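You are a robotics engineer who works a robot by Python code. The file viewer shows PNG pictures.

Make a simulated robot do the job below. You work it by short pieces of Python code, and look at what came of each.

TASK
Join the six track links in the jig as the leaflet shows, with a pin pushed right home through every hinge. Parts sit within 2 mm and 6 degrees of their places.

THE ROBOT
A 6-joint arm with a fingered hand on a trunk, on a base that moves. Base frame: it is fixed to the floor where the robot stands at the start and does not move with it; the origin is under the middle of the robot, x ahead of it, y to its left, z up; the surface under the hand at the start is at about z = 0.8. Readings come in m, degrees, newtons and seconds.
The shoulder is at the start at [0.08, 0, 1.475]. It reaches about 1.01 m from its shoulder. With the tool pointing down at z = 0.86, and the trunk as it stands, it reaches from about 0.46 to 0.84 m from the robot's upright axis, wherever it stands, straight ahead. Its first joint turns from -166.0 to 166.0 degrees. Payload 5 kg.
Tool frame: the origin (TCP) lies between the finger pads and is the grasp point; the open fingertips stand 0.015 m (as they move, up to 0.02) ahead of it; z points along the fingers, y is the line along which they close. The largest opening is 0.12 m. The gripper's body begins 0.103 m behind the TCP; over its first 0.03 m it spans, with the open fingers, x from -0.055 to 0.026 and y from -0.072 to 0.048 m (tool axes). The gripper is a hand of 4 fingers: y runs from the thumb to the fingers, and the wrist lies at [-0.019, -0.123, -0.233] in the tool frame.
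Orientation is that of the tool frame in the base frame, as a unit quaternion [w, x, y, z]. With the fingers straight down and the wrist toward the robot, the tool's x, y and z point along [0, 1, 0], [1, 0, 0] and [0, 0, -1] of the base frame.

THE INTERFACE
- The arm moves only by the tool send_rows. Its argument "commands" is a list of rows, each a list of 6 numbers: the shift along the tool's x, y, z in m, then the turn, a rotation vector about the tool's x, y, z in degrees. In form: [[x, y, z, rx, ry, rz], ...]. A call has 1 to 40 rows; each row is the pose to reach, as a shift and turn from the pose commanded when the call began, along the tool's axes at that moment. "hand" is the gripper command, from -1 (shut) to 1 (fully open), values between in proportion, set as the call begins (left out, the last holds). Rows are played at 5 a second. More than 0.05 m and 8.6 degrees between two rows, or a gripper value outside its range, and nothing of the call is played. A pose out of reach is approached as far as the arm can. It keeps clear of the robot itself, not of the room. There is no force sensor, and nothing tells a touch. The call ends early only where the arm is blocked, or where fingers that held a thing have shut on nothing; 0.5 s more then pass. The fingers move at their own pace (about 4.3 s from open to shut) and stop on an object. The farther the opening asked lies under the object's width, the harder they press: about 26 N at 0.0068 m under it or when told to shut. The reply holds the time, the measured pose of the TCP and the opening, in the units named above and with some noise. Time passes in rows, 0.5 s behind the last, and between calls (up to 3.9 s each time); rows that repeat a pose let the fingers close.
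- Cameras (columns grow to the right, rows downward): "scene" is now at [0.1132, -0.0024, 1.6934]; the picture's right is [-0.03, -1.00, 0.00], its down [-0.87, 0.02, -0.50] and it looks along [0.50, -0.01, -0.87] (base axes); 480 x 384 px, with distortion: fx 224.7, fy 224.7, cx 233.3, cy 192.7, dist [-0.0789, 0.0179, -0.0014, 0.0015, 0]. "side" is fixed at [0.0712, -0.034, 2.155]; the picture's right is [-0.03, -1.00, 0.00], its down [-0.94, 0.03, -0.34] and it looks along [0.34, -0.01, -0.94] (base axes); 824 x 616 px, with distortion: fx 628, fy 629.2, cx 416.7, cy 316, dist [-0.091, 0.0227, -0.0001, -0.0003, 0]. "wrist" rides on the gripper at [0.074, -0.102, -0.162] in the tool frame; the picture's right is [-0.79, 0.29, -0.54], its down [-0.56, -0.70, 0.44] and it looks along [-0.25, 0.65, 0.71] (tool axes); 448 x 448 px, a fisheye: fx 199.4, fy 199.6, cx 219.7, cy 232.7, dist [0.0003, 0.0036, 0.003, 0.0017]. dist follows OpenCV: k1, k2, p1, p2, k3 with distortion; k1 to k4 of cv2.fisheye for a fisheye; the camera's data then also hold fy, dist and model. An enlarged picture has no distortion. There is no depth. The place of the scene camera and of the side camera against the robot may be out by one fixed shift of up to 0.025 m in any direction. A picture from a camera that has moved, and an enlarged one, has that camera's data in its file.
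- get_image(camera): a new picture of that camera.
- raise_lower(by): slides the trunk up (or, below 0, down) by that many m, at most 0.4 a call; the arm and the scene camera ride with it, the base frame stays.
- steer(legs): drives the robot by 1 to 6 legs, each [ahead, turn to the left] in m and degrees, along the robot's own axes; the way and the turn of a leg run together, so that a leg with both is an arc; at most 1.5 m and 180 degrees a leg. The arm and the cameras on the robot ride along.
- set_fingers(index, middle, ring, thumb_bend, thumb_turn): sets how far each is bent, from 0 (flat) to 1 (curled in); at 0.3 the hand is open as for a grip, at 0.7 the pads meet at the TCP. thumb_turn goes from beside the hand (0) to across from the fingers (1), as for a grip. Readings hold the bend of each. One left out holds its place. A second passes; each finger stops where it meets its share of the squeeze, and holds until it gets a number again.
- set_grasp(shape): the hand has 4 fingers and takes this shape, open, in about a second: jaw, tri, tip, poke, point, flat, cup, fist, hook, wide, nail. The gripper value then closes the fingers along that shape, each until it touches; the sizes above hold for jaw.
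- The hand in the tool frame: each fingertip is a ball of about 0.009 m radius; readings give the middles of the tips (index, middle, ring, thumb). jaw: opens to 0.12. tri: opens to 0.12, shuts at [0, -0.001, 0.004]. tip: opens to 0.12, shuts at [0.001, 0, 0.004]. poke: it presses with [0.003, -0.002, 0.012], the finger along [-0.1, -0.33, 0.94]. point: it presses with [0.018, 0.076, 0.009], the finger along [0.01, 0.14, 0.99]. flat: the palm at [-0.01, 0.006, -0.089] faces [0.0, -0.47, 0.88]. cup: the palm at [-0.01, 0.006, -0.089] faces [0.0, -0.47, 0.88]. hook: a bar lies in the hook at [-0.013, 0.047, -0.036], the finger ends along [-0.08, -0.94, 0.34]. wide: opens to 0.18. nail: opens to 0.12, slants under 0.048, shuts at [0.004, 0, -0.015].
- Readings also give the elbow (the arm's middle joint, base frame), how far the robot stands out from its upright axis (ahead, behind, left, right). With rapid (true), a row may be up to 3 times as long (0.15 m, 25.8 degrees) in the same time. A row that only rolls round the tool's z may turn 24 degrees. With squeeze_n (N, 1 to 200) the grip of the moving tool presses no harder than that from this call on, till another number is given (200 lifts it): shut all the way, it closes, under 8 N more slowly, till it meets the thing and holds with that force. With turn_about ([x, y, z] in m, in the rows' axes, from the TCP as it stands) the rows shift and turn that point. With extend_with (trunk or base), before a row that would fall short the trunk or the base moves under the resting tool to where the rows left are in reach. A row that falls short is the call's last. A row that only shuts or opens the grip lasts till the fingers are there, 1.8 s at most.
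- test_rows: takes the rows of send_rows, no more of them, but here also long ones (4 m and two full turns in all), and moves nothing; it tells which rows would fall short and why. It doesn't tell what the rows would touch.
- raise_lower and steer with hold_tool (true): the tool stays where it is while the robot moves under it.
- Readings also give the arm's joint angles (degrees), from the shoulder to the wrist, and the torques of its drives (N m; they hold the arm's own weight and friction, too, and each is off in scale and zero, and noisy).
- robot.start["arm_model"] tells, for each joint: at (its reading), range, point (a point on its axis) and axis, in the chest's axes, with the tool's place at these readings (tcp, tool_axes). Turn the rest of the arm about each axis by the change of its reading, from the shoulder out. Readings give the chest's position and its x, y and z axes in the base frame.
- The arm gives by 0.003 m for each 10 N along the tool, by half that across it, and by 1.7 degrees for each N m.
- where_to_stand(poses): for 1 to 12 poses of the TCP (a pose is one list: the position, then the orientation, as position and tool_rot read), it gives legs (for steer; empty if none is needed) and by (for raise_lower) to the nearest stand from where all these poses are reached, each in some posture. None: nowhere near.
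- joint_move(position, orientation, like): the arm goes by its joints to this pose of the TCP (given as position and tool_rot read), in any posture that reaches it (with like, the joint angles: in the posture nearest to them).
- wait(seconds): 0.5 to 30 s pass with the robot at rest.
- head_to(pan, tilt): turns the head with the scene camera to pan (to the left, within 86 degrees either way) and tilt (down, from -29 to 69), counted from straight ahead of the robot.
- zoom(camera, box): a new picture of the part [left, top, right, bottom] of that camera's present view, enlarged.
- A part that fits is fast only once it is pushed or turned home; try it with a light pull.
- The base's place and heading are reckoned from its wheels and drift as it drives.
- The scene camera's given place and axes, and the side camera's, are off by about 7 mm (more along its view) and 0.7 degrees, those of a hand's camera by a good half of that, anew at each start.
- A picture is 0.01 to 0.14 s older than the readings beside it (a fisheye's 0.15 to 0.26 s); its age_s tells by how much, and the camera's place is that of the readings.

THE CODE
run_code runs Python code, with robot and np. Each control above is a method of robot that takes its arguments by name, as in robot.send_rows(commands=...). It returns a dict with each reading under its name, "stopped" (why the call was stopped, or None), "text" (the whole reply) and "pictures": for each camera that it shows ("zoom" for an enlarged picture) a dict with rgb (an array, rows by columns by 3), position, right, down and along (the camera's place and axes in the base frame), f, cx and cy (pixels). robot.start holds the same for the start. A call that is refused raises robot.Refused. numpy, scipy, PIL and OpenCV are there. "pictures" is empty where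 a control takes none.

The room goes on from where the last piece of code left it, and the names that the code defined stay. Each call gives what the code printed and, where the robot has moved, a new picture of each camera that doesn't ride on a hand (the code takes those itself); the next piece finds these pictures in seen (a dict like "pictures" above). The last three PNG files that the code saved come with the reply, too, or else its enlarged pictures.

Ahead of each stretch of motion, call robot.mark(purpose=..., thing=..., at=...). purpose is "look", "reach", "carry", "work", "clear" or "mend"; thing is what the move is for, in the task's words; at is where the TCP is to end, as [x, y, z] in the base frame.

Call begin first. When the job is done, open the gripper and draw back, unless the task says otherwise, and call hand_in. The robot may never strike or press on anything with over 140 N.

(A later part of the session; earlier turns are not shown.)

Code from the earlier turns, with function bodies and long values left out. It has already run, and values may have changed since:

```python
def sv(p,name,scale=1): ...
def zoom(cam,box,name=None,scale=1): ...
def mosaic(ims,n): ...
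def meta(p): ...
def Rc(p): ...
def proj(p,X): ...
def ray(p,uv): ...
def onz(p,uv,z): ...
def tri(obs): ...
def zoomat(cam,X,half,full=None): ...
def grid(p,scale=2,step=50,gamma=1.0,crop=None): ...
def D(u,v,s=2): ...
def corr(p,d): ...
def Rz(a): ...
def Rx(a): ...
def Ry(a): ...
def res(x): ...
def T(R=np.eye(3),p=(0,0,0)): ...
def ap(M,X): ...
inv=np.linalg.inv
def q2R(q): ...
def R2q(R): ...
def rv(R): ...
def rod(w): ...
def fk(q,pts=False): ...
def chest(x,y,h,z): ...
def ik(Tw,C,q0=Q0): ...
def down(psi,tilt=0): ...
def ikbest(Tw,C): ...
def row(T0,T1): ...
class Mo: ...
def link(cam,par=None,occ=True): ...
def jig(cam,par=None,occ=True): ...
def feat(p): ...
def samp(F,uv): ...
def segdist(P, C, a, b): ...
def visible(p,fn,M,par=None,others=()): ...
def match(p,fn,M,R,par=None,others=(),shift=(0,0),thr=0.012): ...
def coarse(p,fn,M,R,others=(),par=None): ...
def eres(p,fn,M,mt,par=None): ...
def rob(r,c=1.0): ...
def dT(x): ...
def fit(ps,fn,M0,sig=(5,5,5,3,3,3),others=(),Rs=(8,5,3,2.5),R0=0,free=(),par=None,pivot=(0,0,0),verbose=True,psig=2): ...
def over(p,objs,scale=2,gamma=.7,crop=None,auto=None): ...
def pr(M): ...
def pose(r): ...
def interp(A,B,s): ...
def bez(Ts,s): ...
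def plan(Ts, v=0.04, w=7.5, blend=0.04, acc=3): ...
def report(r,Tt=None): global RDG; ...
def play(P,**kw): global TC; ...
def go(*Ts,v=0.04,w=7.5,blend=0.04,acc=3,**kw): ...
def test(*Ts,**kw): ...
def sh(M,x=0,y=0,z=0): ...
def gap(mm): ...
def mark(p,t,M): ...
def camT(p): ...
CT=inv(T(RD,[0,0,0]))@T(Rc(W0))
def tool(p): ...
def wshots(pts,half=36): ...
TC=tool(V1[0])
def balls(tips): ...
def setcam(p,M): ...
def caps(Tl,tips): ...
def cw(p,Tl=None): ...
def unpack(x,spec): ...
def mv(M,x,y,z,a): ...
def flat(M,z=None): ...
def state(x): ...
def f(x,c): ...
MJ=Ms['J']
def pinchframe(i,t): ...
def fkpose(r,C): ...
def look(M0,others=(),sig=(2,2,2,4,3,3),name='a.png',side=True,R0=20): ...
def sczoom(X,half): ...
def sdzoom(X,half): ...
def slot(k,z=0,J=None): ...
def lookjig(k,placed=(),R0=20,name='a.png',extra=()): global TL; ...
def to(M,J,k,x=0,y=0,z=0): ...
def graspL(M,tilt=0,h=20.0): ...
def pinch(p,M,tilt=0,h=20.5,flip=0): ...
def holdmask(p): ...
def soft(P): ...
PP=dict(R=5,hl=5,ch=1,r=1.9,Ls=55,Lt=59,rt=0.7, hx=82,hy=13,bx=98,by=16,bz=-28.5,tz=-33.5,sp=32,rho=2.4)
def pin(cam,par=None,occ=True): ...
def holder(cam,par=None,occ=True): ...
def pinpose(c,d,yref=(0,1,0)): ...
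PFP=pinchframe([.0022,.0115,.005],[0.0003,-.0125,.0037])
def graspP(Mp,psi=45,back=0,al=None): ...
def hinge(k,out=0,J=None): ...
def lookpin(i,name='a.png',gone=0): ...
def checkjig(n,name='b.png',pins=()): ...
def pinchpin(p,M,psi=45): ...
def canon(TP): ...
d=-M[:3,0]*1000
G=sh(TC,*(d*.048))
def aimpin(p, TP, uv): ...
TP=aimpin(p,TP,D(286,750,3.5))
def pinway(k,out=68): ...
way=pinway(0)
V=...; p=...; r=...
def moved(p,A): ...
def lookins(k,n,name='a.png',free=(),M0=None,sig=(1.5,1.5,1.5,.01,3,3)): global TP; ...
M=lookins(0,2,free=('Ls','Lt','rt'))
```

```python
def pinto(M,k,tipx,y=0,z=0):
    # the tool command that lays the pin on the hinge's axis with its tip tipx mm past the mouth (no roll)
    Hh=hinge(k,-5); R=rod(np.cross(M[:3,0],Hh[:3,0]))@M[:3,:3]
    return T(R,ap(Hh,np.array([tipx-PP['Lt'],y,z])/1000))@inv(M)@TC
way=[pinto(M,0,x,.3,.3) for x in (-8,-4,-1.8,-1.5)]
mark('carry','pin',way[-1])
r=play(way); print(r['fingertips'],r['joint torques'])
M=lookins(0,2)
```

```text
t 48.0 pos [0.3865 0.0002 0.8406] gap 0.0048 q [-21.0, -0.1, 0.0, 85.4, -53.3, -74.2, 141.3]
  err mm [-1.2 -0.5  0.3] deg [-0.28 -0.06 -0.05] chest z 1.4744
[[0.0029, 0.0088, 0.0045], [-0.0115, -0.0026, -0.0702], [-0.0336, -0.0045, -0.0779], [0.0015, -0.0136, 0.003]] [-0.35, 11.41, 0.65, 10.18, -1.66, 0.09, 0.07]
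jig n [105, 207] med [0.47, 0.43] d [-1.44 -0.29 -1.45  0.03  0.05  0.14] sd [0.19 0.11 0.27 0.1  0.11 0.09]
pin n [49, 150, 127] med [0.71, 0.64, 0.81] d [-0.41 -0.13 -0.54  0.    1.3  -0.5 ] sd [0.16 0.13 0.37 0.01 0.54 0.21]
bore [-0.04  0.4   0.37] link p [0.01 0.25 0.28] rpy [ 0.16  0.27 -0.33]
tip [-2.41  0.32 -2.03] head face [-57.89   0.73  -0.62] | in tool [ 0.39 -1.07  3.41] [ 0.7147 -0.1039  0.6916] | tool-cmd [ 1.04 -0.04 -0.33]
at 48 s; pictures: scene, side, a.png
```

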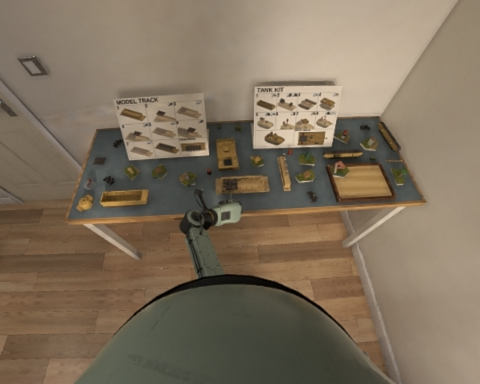

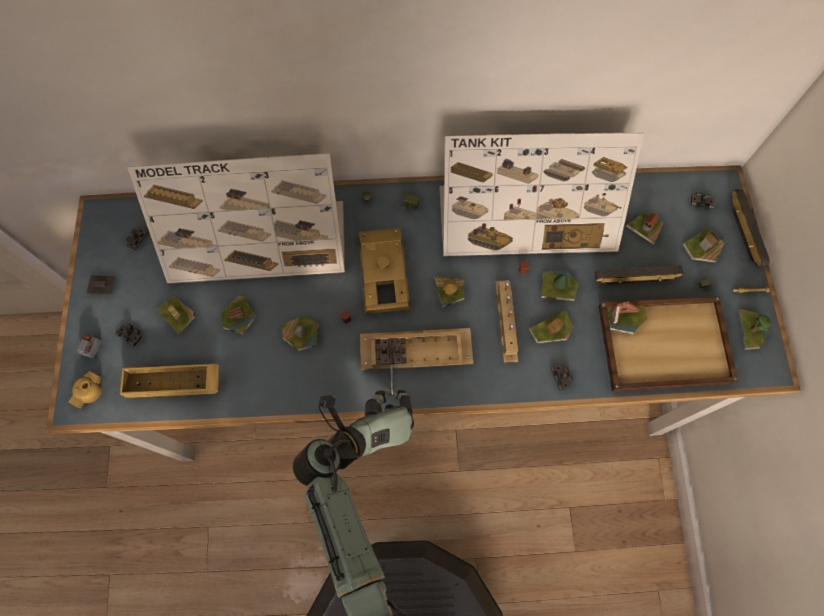

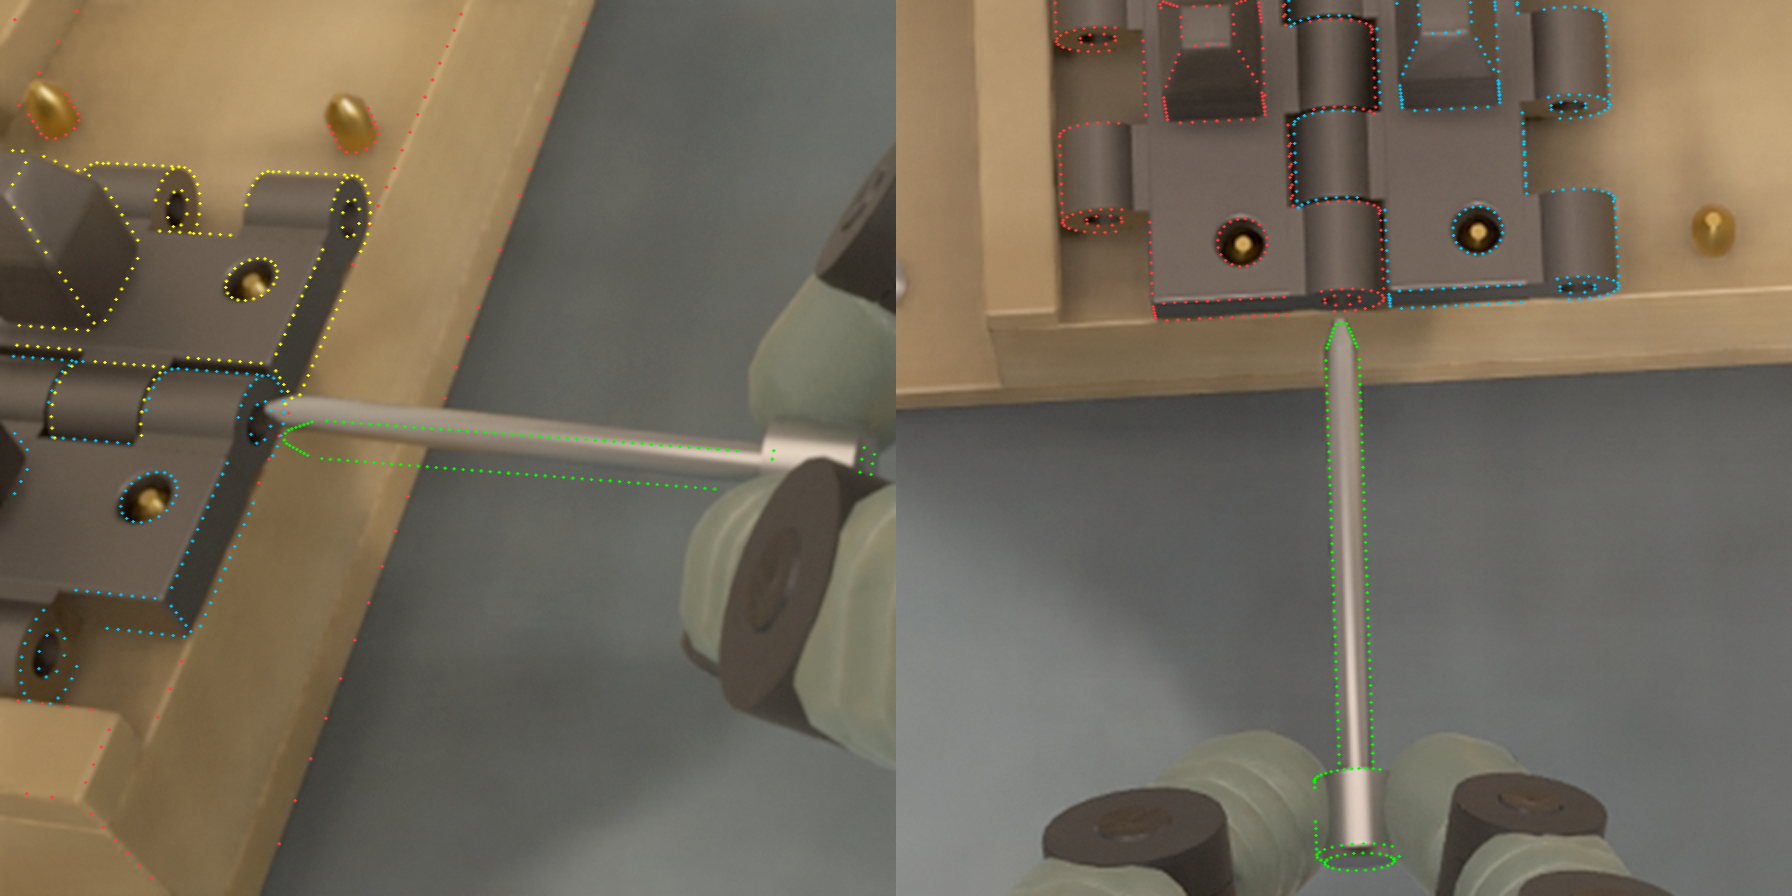

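```python
def pinscan(p,M,R=16):
    # find the shaft in one picture: lateral offsets (px) at two stations, by its two parallel edges
    xs=np.linspace(12,52,30); X=ap(M,np.c_[xs,0*xs,0*xs]/1000); return X
def lookins(k,n,name='a.png',free=(),M0=None,sig=(1.5,1.5,1.5,.01,3,3),Rs=(6,5,3,2)):
    global TP,LAST
    M0_=TC@TP if M0 is None else M0
    mid=(M0_[:3,3]+hinge(k,-12)[:3,3])/2
    V,F=wshots([mid,ap(slot(k),[-.01,.005,-.005])],40); P=[cw(v) for v in V]
    s=sdzoom(mid+[.015,0,0],45); c=sczoom(mid+[.015,0,0],16)
    L=[(link,slot(i)) for i in range(n)]+[(pin,hinge(j)) for j in range(k)]
    J=fit(P,jig,MJ,(2,2,1.5,.15,.15,.2),others=L+[(pin,M0_)],R0=20); A=MJ@inv(J); P=[moved(p,A) for p in P]
    Js=fit(s,jig,MJ,(1,1,.05,.02,.02,.05),others=L,verbose=False); s=moved(s,MJ@inv(Js))
    Tl=P[0]['Tl']; cp=caps(Tl,P[0]['tips']); s['caps']=[(a,b,r*.7) for a,b,r in cp]
    Mi=Tl@TP if M0 is None else M0
    M=fit([P[0],s],pin,Mi,sig,others=L+[(jig,MJ)],free=free,Rs=Rs,psig=1)
    if free: M,pa=M; PP.update({k_:float(v) for k_,v in pa.items()})
    N=fit([P[0],P[1],s],link,slot(k),(1,1,.5,1,1,1),others=[o for i,o in enumerate(L) if i!=k]+[(jig,MJ),(pin,M)],Rs=(4,3,2),verbose=False)
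    if M0 is None: TP=canon(inv(Tl)@M); M=Tl@TP
    Hh=inv(hinge(k,-5)); print('bore',(ap(Hh@N,[-.028,-.014,.005])*1000).round(2),'link',pr(inv(slot(k))@N))
    print('tip',(ap(Hh@M,[PP['Lt']/1000,0,0])*1000).round(2),'head face',(ap(Hh@M,[.005,0,0])*1000).round(2),'| in tool',(TP[:3,3]*1000).round(2),TP[:3,0],'| tool-cmd',((Tl[:3,3]-TC[:3,3])*1000).round(2))
    ob=[(pin,M),(jig,MJ)]+L; LAST=dict(P=P,s=s,c=c,Tl=Tl,Mi=Mi,N=N)
    sv(mosaic([over(P[0],ob,1.48),over(s,ob[:1]+L,1.48,auto=(mid+[.01,0,0],224)),over(c,[],1.72,crop=(48,0,432,384))],3),name)
    return M
TP=canon(pinpose(np.array([1.05,-1.25,3.28])/1000,[0.7296,-0.113,0.6745]))
M=lookins(0,2)
sv(mosaic([over(LAST['P'][0],[(pin,LAST['Mi'])],2),over(LAST['s'],[(pin,LAST['Mi'])],2,auto=(ap(M,[.04,0,0]),224))],2),'b.png')
```

```text
jig n [105, 206] med [0.49, 0.42] d [-1.43 -0.3  -1.47  0.04  0.05  0.14] sd [0.19 0.11 0.27 0.1  0.11 0.09]
pin n [57, 158] med [1.14, 0.81] d [-0.43 -0.05 -0.48 -0.    1.19 -0.53] sd [0.17 0.16 0.39 0.01 0.56 0.25]
bore [-0.04  0.4   0.35] link p [0.02 0.25 0.27] rpy [ 0.16  0.25 -0.32]
tip [-2.44  0.37 -1.83] head face [-57.93   0.8   -0.54] | in tool [ 0.41 -1.15  3.34] [ 0.7162 -0.1036  0.6902] | tool-cmd [ 1.03 -0.04 -0.32]
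at 48 s; pictures: a.png, b.png
```

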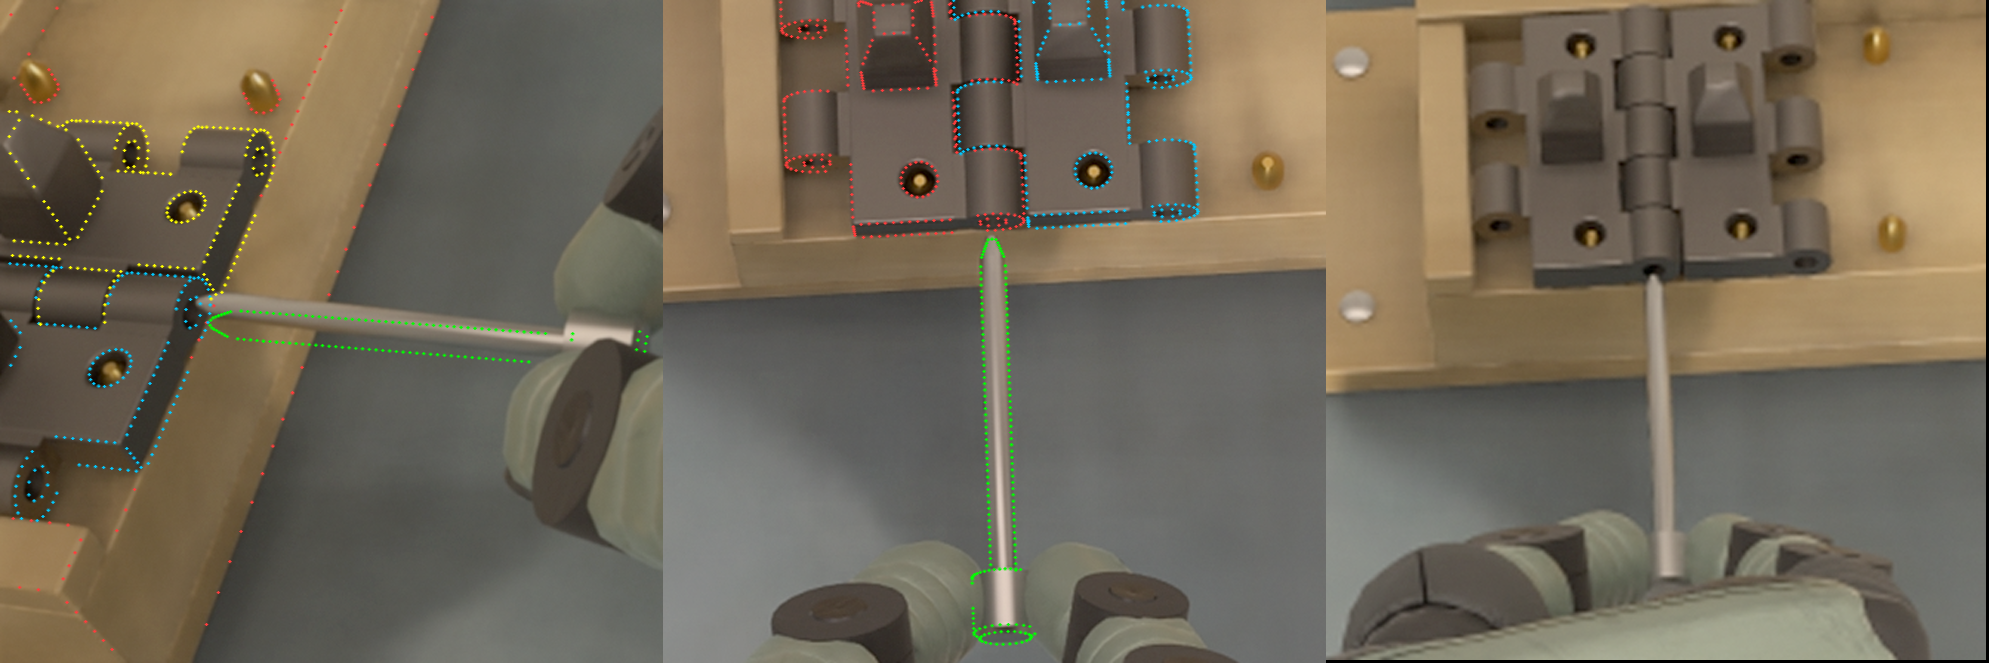

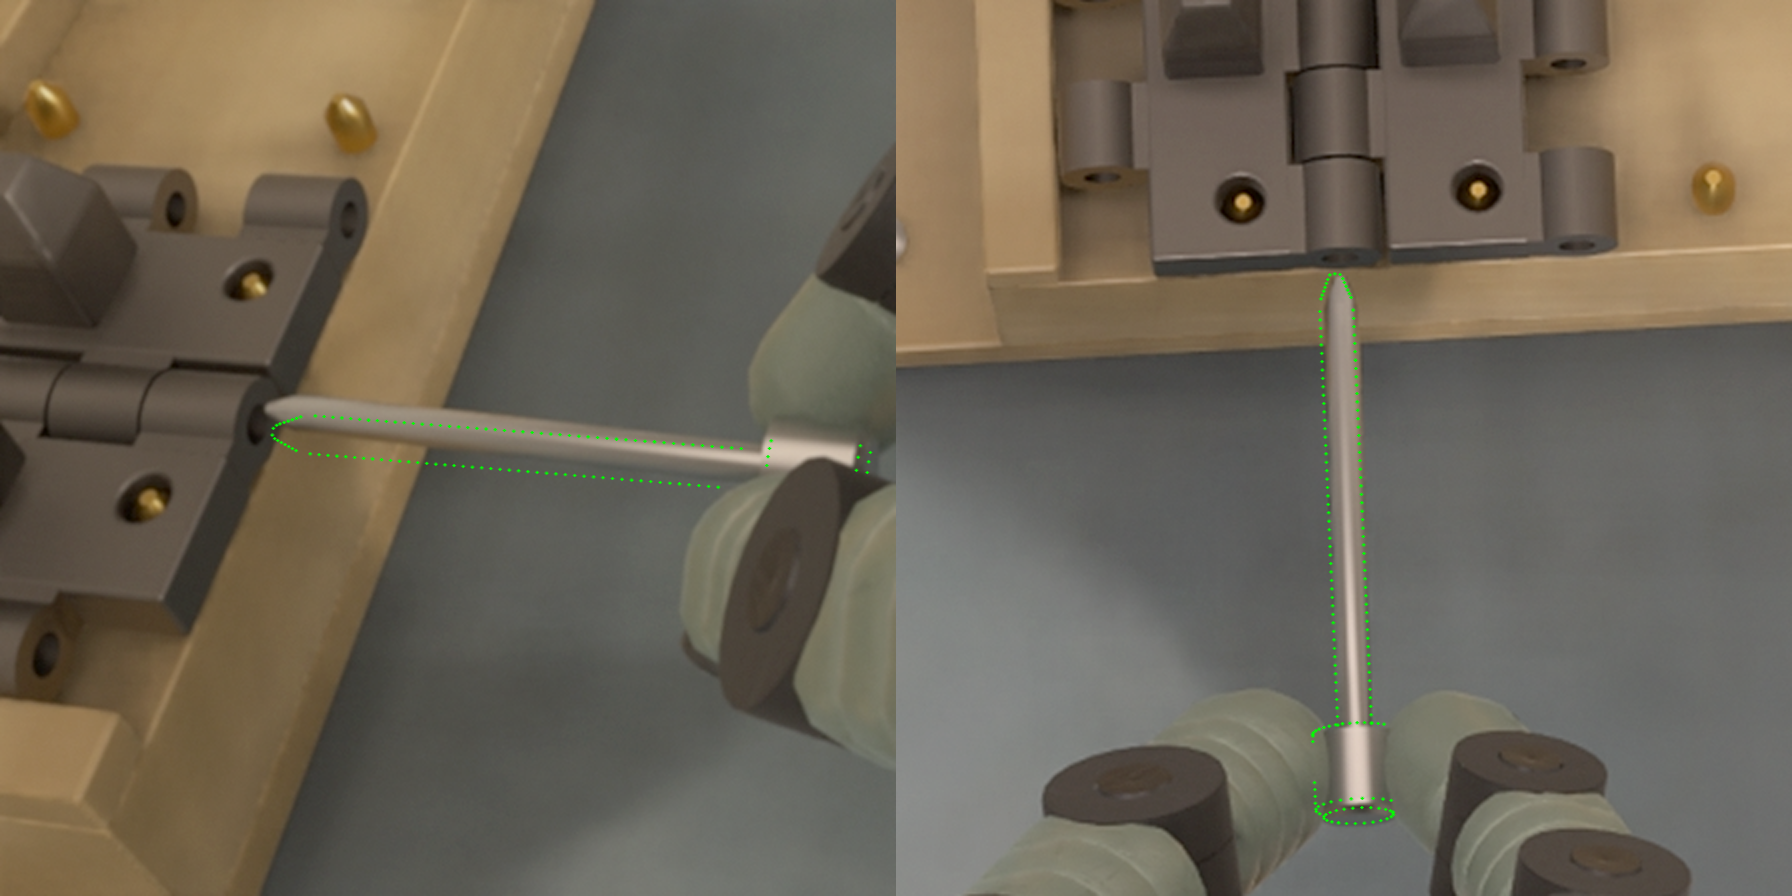

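```python
X=hinge(0,-3)[:3,3]
w_=wshots([X],16)[0][0]; w_=cw(w_,LAST['Tl']); s_=sdzoom(X,12); s_=setcam(s_,camT(LAST['s'])); c_=sczoom(X,7)
print(w_['age_s'],s_['age_s'],c_['age_s'],w_['f'],s_['f'],c_['f'],s_['rgb'].shape,c_['rgb'].shape)
B=ap(hinge(0,-5),[0,.0003,0]); print([proj(q,B) for q in (w_,s_,c_)])
sv(grid(w_,2.5,50,.8),'a.png'); sv(grid(s_,1.5,50,.8),'b.png'); sv(grid(c_,2.5,50,.8),'c.png')
```

```text
0.191 0.045 0.037 1671.3 9173.5 3186.2 (613, 824, 3) (384, 480, 3)
[array([235.4239, 245.9599]), array([408.3181, 293.0739]), array([239.3422, 186.2603])]
at 48 s; pictures: a.png, b.png, c.png
```

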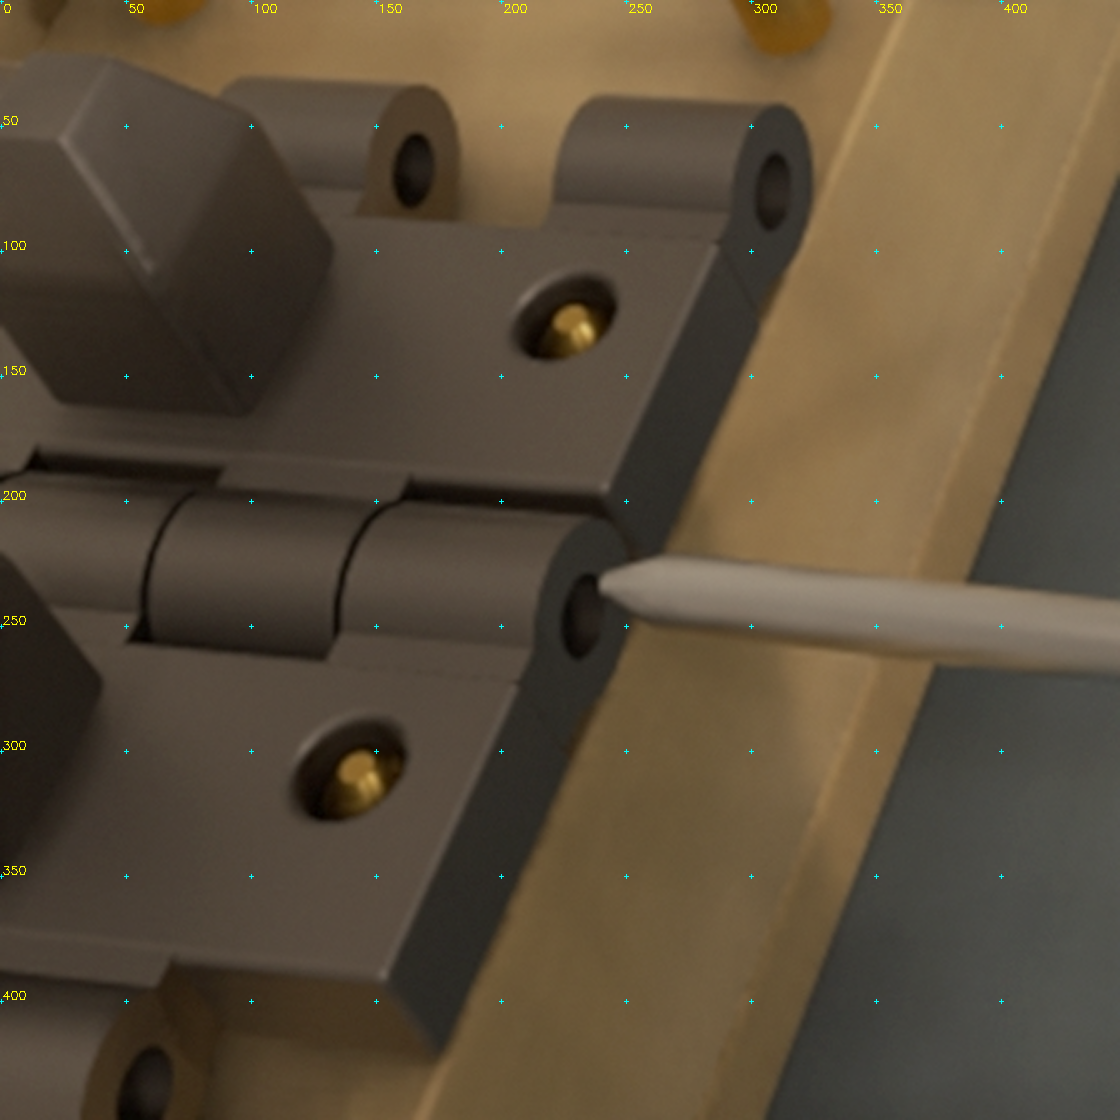

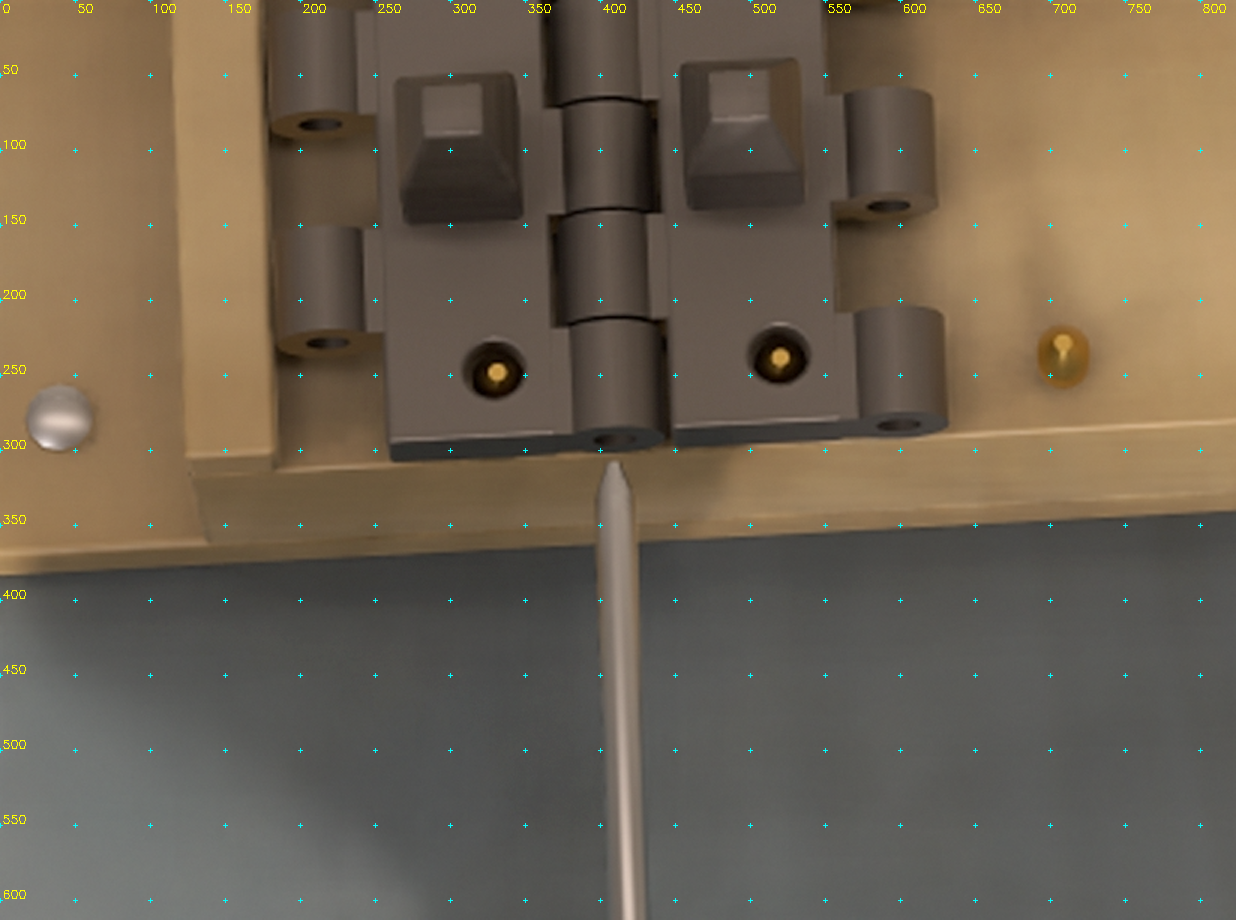

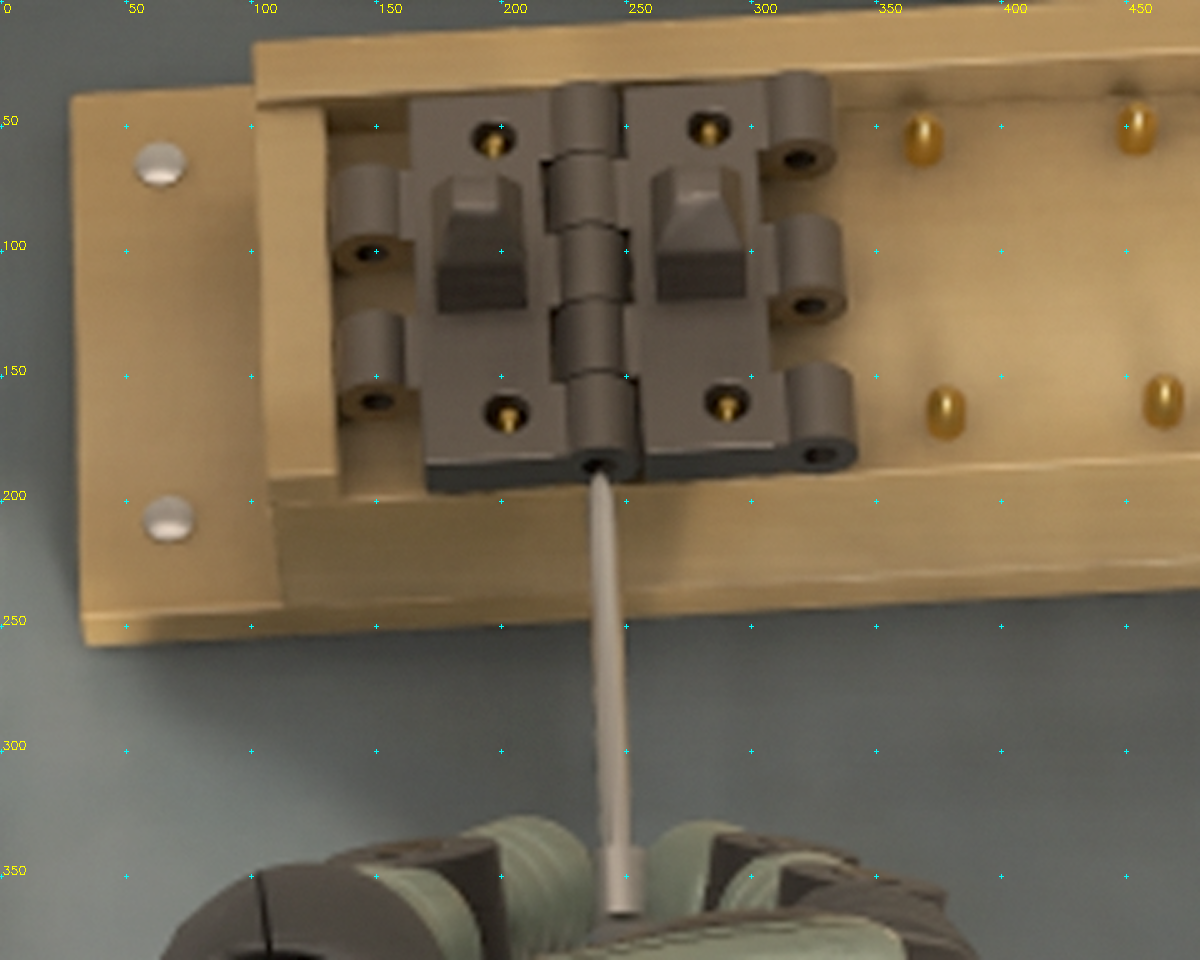

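```python
def rel3(B,obs):
    A=[];b=[]
    for q,d in obs:
        Jm=np.array([(proj(q,B+MJ[:3,i]*1e-3)-proj(q,B)) for i in range(3)]).T; sc=np.linalg.norm(Jm)/1.41; A.append(Jm/sc); b.append(np.array(d)/sc)
    A=np.vstack(A); b=np.concatenate(b); x=np.linalg.lstsq(A,b,rcond=None)[0]; return x.round(2),(A@x-b).round(2)
ob=[(w_,np.array([21,-31])/2.5),(s_,np.array([0,24])/1.5),(c_,np.array([3,8])/2.5)]
print(rel3(B,ob),rel3(B,ob[:2]),rel3(B,ob[1:]))
TP=canon(pinpose(np.array([1.05,-1.0,3.8])/1000,[0.7296,-0.113,0.6745]))
TP=aimpin(w_,TP,D(605,585,2.5)); print(TP[:3,0])
M=lookins(0,2,Rs=(4,3,2))
```

```text
(array([-3.  , -0.03,  3.22]), array([ 0.52, -0.01,  0.04, -0.34, -0.27, -0.14])) (array([-3.12,  0.21,  3.69]), array([ 0.38, -0.06, -0.2 , -0.34])) (array([-3.54, -0.14,  3.83]), array([ 0.15,  0.01, -0.15, -0.01]))
[ 0.764  -0.1019  0.6371]
jig n [106, 208] med [0.49, 0.42] d [-1.44 -0.29 -1.44  0.03  0.05  0.15] sd [0.19 0.11 0.27 0.1  0.11 0.09]
pin n [106, 141] med [0.4, 0.52] d [-0.65  0.16  0.68  0.    0.43 -0.11] sd [0.15 0.15 0.33 0.01 0.52 0.26]
bore [-0.03  0.4   0.36] link p [0.03 0.24 0.26] rpy [ 0.12  0.27 -0.35]
tip [-2.38  0.05  2.77] head face [-57.83   0.72   0.51] | in tool [ 0.98 -1.1   2.85] [ 0.7594 -0.0999  0.6429] | tool-cmd [ 1.05 -0.04 -0.33]
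at 48 s; pictures: a.png
```

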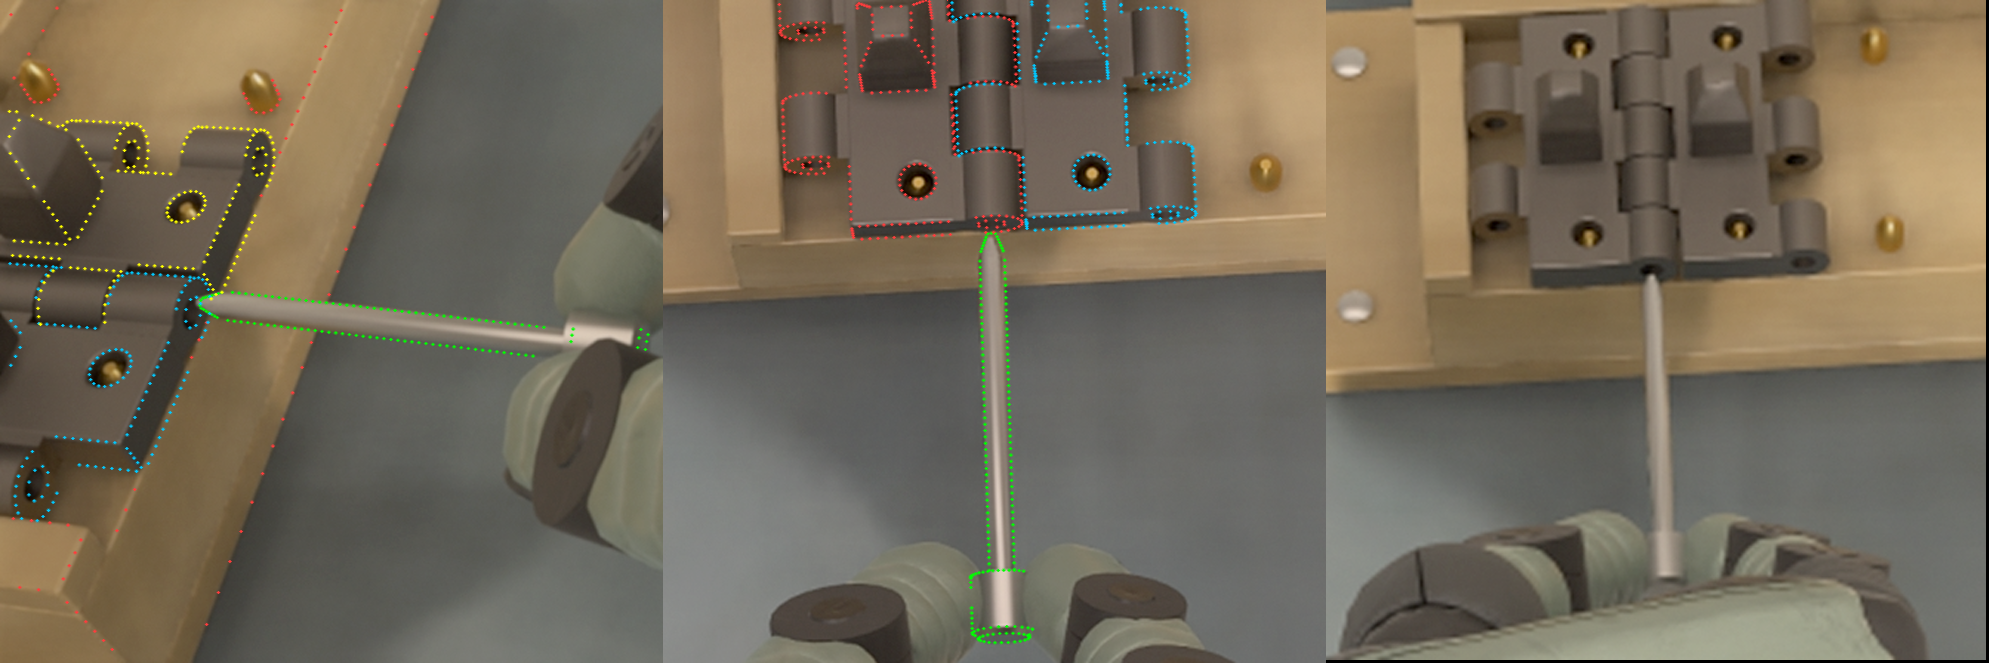

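```python
way=[pinto(M,0,x,.3,-.1) for x in (-2,-1.2)]
mark('carry','pin',way[-1])
r=play(way); print(r['fingertips'],r['joint torques'])
M=lookins(0,2,Rs=(4,3,2))
def closeups(X,name='b.png'):
    global w_,s_,c_
    w_=cw(wshots([X],14)[0][0],LAST['Tl']); s_=setcam(sdzoom(X,12),camT(LAST['s'])); c_=sczoom(X,7)
    sv(mosaic([over(w_,[],2.5,.8,auto=(X,130)),over(s_,[],2.5,.8,auto=(X,130)),over(c_,[],5,.8,auto=(X,65))],3),name)
closeups(hinge(0,-3)[:3,3])
```

```text
t 48.7 pos [ 0.3884 -0.0014  0.8409] gap 0.0043 q [-20.4, 0.4, 0.0, 85.8, -51.8, -75.0, 138.1]
  err mm [-0.5 -1.6  0.9] deg [-0.13 -0.18 -0.11] chest z 1.4744
[[0.0029, 0.0088, 0.0045], [-0.0115, -0.0026, -0.0702], [-0.0336, -0.0045, -0.0779], [0.0004, -0.0138, 0.0027]] [-1.08, 12.58, 1.29, 10.17, -1.63, -0.01, 0.02]
jig n [87, 193] med [0.56, 0.35] d [ 0.05  0.43  0.41 -0.    0.02  0.25] sd [0.2  0.11 0.27 0.1  0.12 0.09]
pin n [74, 102] med [0.66, 0.52] d [ 0.37 -0.35 -1.7   0.   -1.91  1.03] sd [0.19 0.15 0.39 0.01 0.59 0.27]
bore [-0.02  0.4   0.43] link p [0.03 0.26 0.3 ] rpy [ 0.13  0.33 -0.32]
tip [-1.09  0.33  0.19] head face [-56.55  -0.53  -1.9 ] | in tool [ 0.19 -0.78  4.41] [ 0.7789 -0.1181  0.616 ] | tool-cmd [ 0.82 -0.58 -0.68]
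at 49 s; pictures: scene, side, a.png, b.png
```

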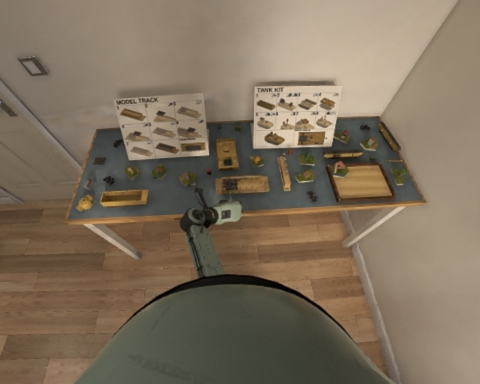

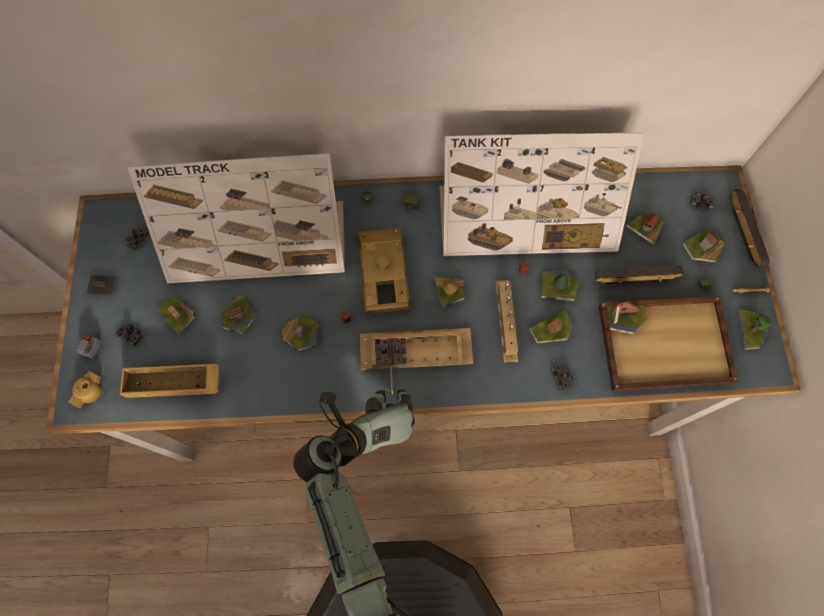

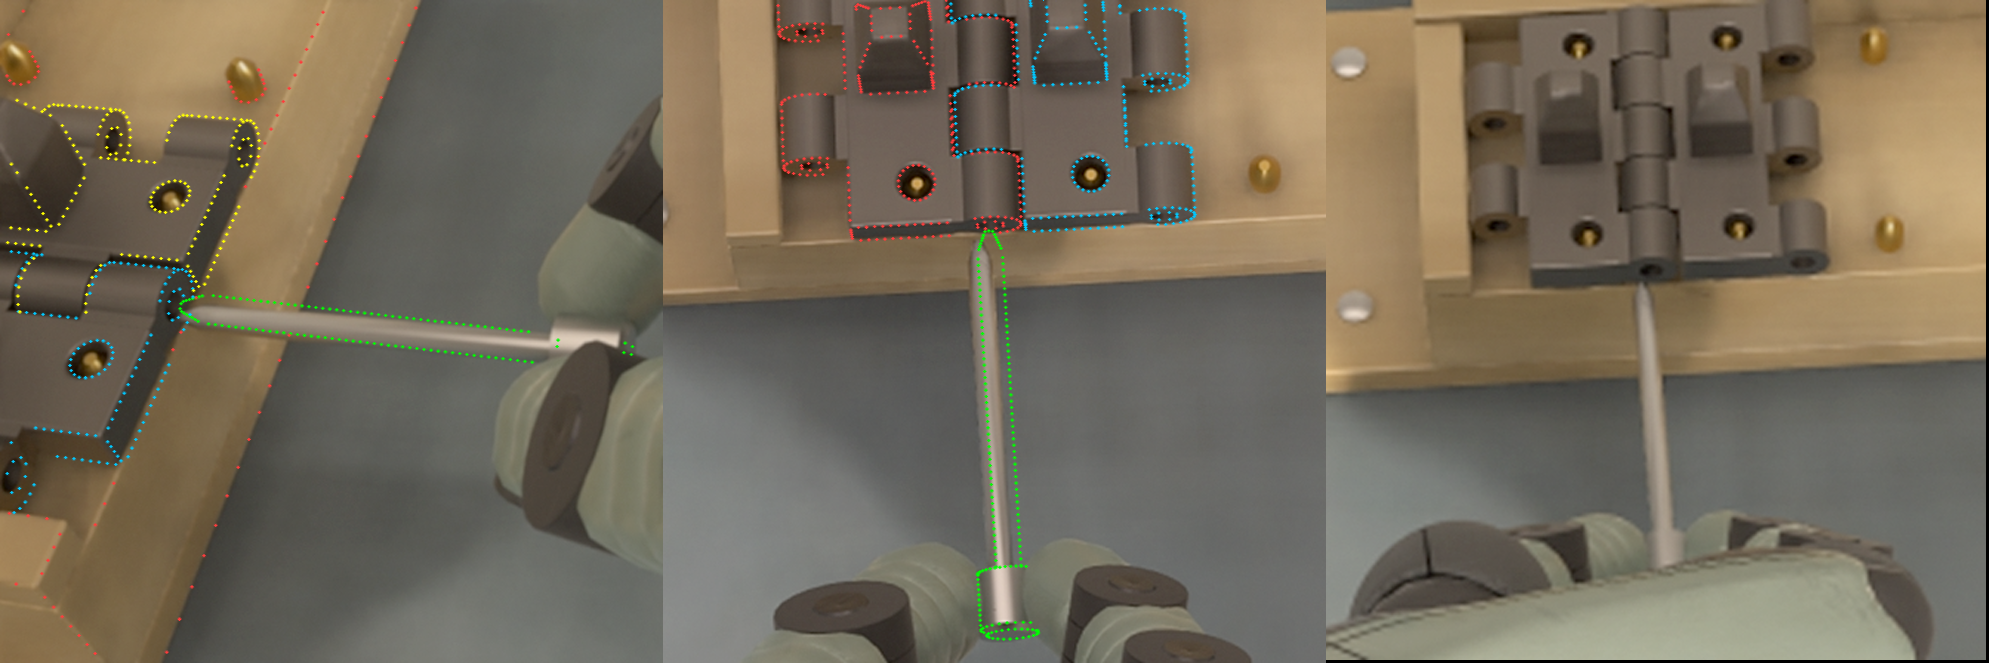

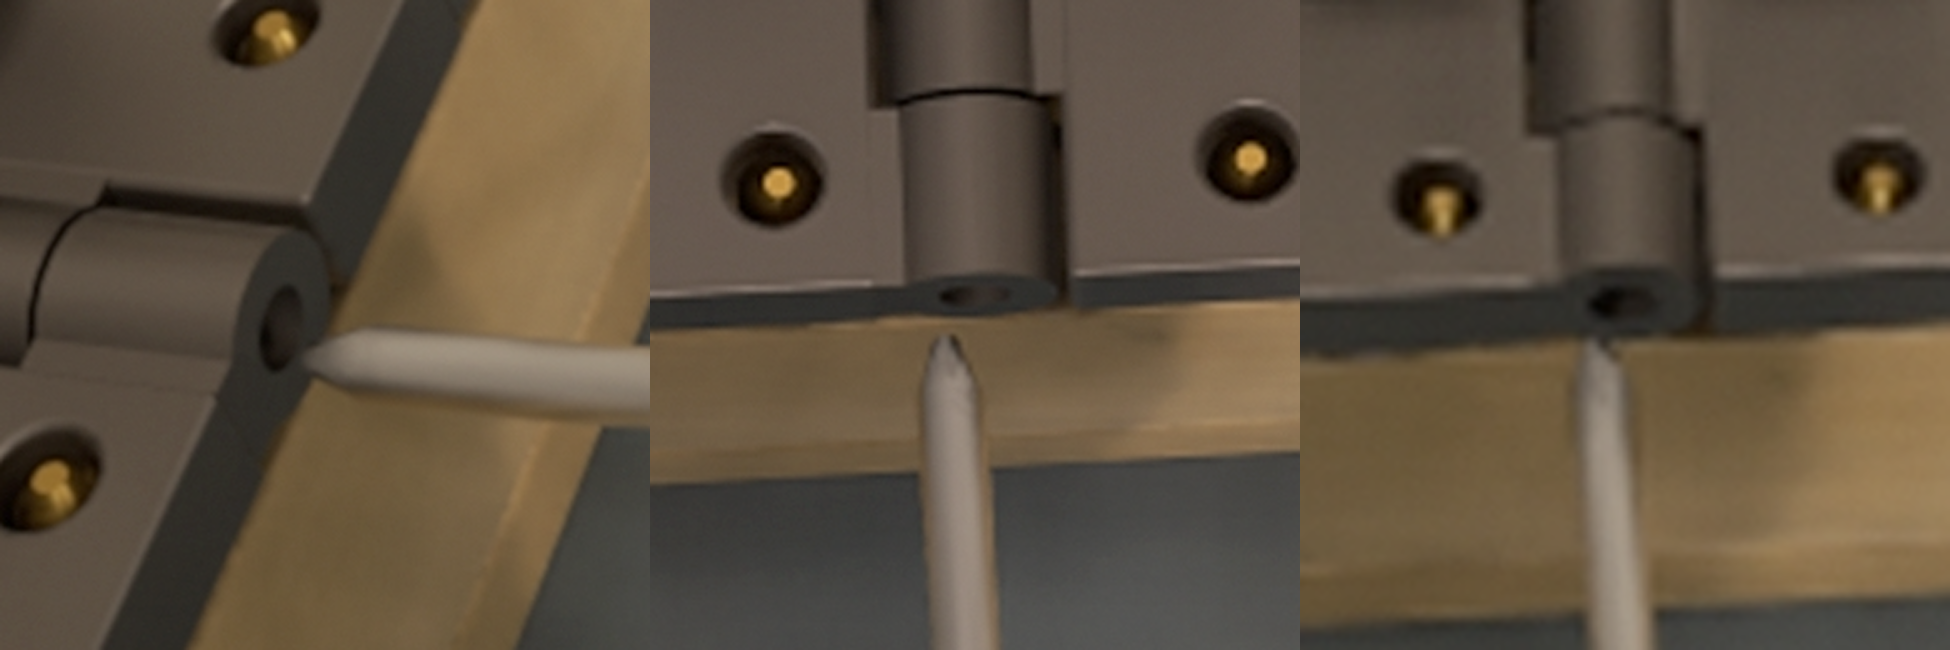

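```python
ob=[(w_,np.array([23,32])/2.5),(s_,np.array([-27,44])/2.5),(c_,np.array([-26,41])/5)]
e,res_=rel3(B,ob); print(e,res_,rel3(B,ob[1:]))
def js(x=0,y=0,z=0): return sh(TC,*(MJ[:3,:3]@[x,y,z]))
way=[js(-e[0]-1,-e[1],-e[2]),js(-e[0]+.8,-e[1],-e[2]),js(-e[0]+2.3,-e[1],-e[2])]
mark('work','pin',way[-1])
r=play(way); print(r['fingertips'],r['joint torques'])
M=lookins(0,2,Rs=(6,4,3,2)); closeups(hinge(0,-3)[:3,3])
```

```text
[-2.5   1.77 -0.06] [ 0.43  0.15 -0.07 -0.09  0.01 -0.36] (array([-2.31,  1.76, -1.06]), array([-0.03, -0.  ,  0.03,  0.  ]))
t 49.6 pos [ 0.3932 -0.0033  0.8405] gap 0.0043 q [-19.8, 1.1, 0.0, 85.1, -51.7, -74.6, 137.8]
  err mm [-0.6 -1.9  0.4] deg [-0.09 -0.18 -0.22] chest z 1.4744
[[0.0029, 0.0088, 0.0045], [-0.0115, -0.0026, -0.0702], [-0.0336, -0.0045, -0.0779], [0.0004, -0.0138, 0.0027]] [-0.52, 12.09, 0.7, 9.93, -1.65, 0.11, 0.0]
jig n [86, 181] med [0.66, 0.4] d [ 0.29 -0.89 -0.12  0.01 -0.03  0.18] sd [0.21 0.1  0.3  0.11 0.12 0.09]
pin n [71, 90] med [0.44, 0.51] d [ 0.36 -0.45 -0.98  0.   -1.38  0.6 ] sd [0.31 0.14 0.39 0.01 0.77 0.35]
bore [0.01 0.46 0.39] link p [0.08 0.3  0.27] rpy [ 0.25  0.37 -0.39]
tip [ 3.09 -1.39  0.5 ] head face [-52.3   -2.79  -2.8 ] | in tool [-0.1  -0.37  5.43] [ 0.7925 -0.1287  0.5962] | tool-cmd [-0.11 -0.7  -0.77]
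at 50 s; pictures: scene, side, a.png, b.png
```

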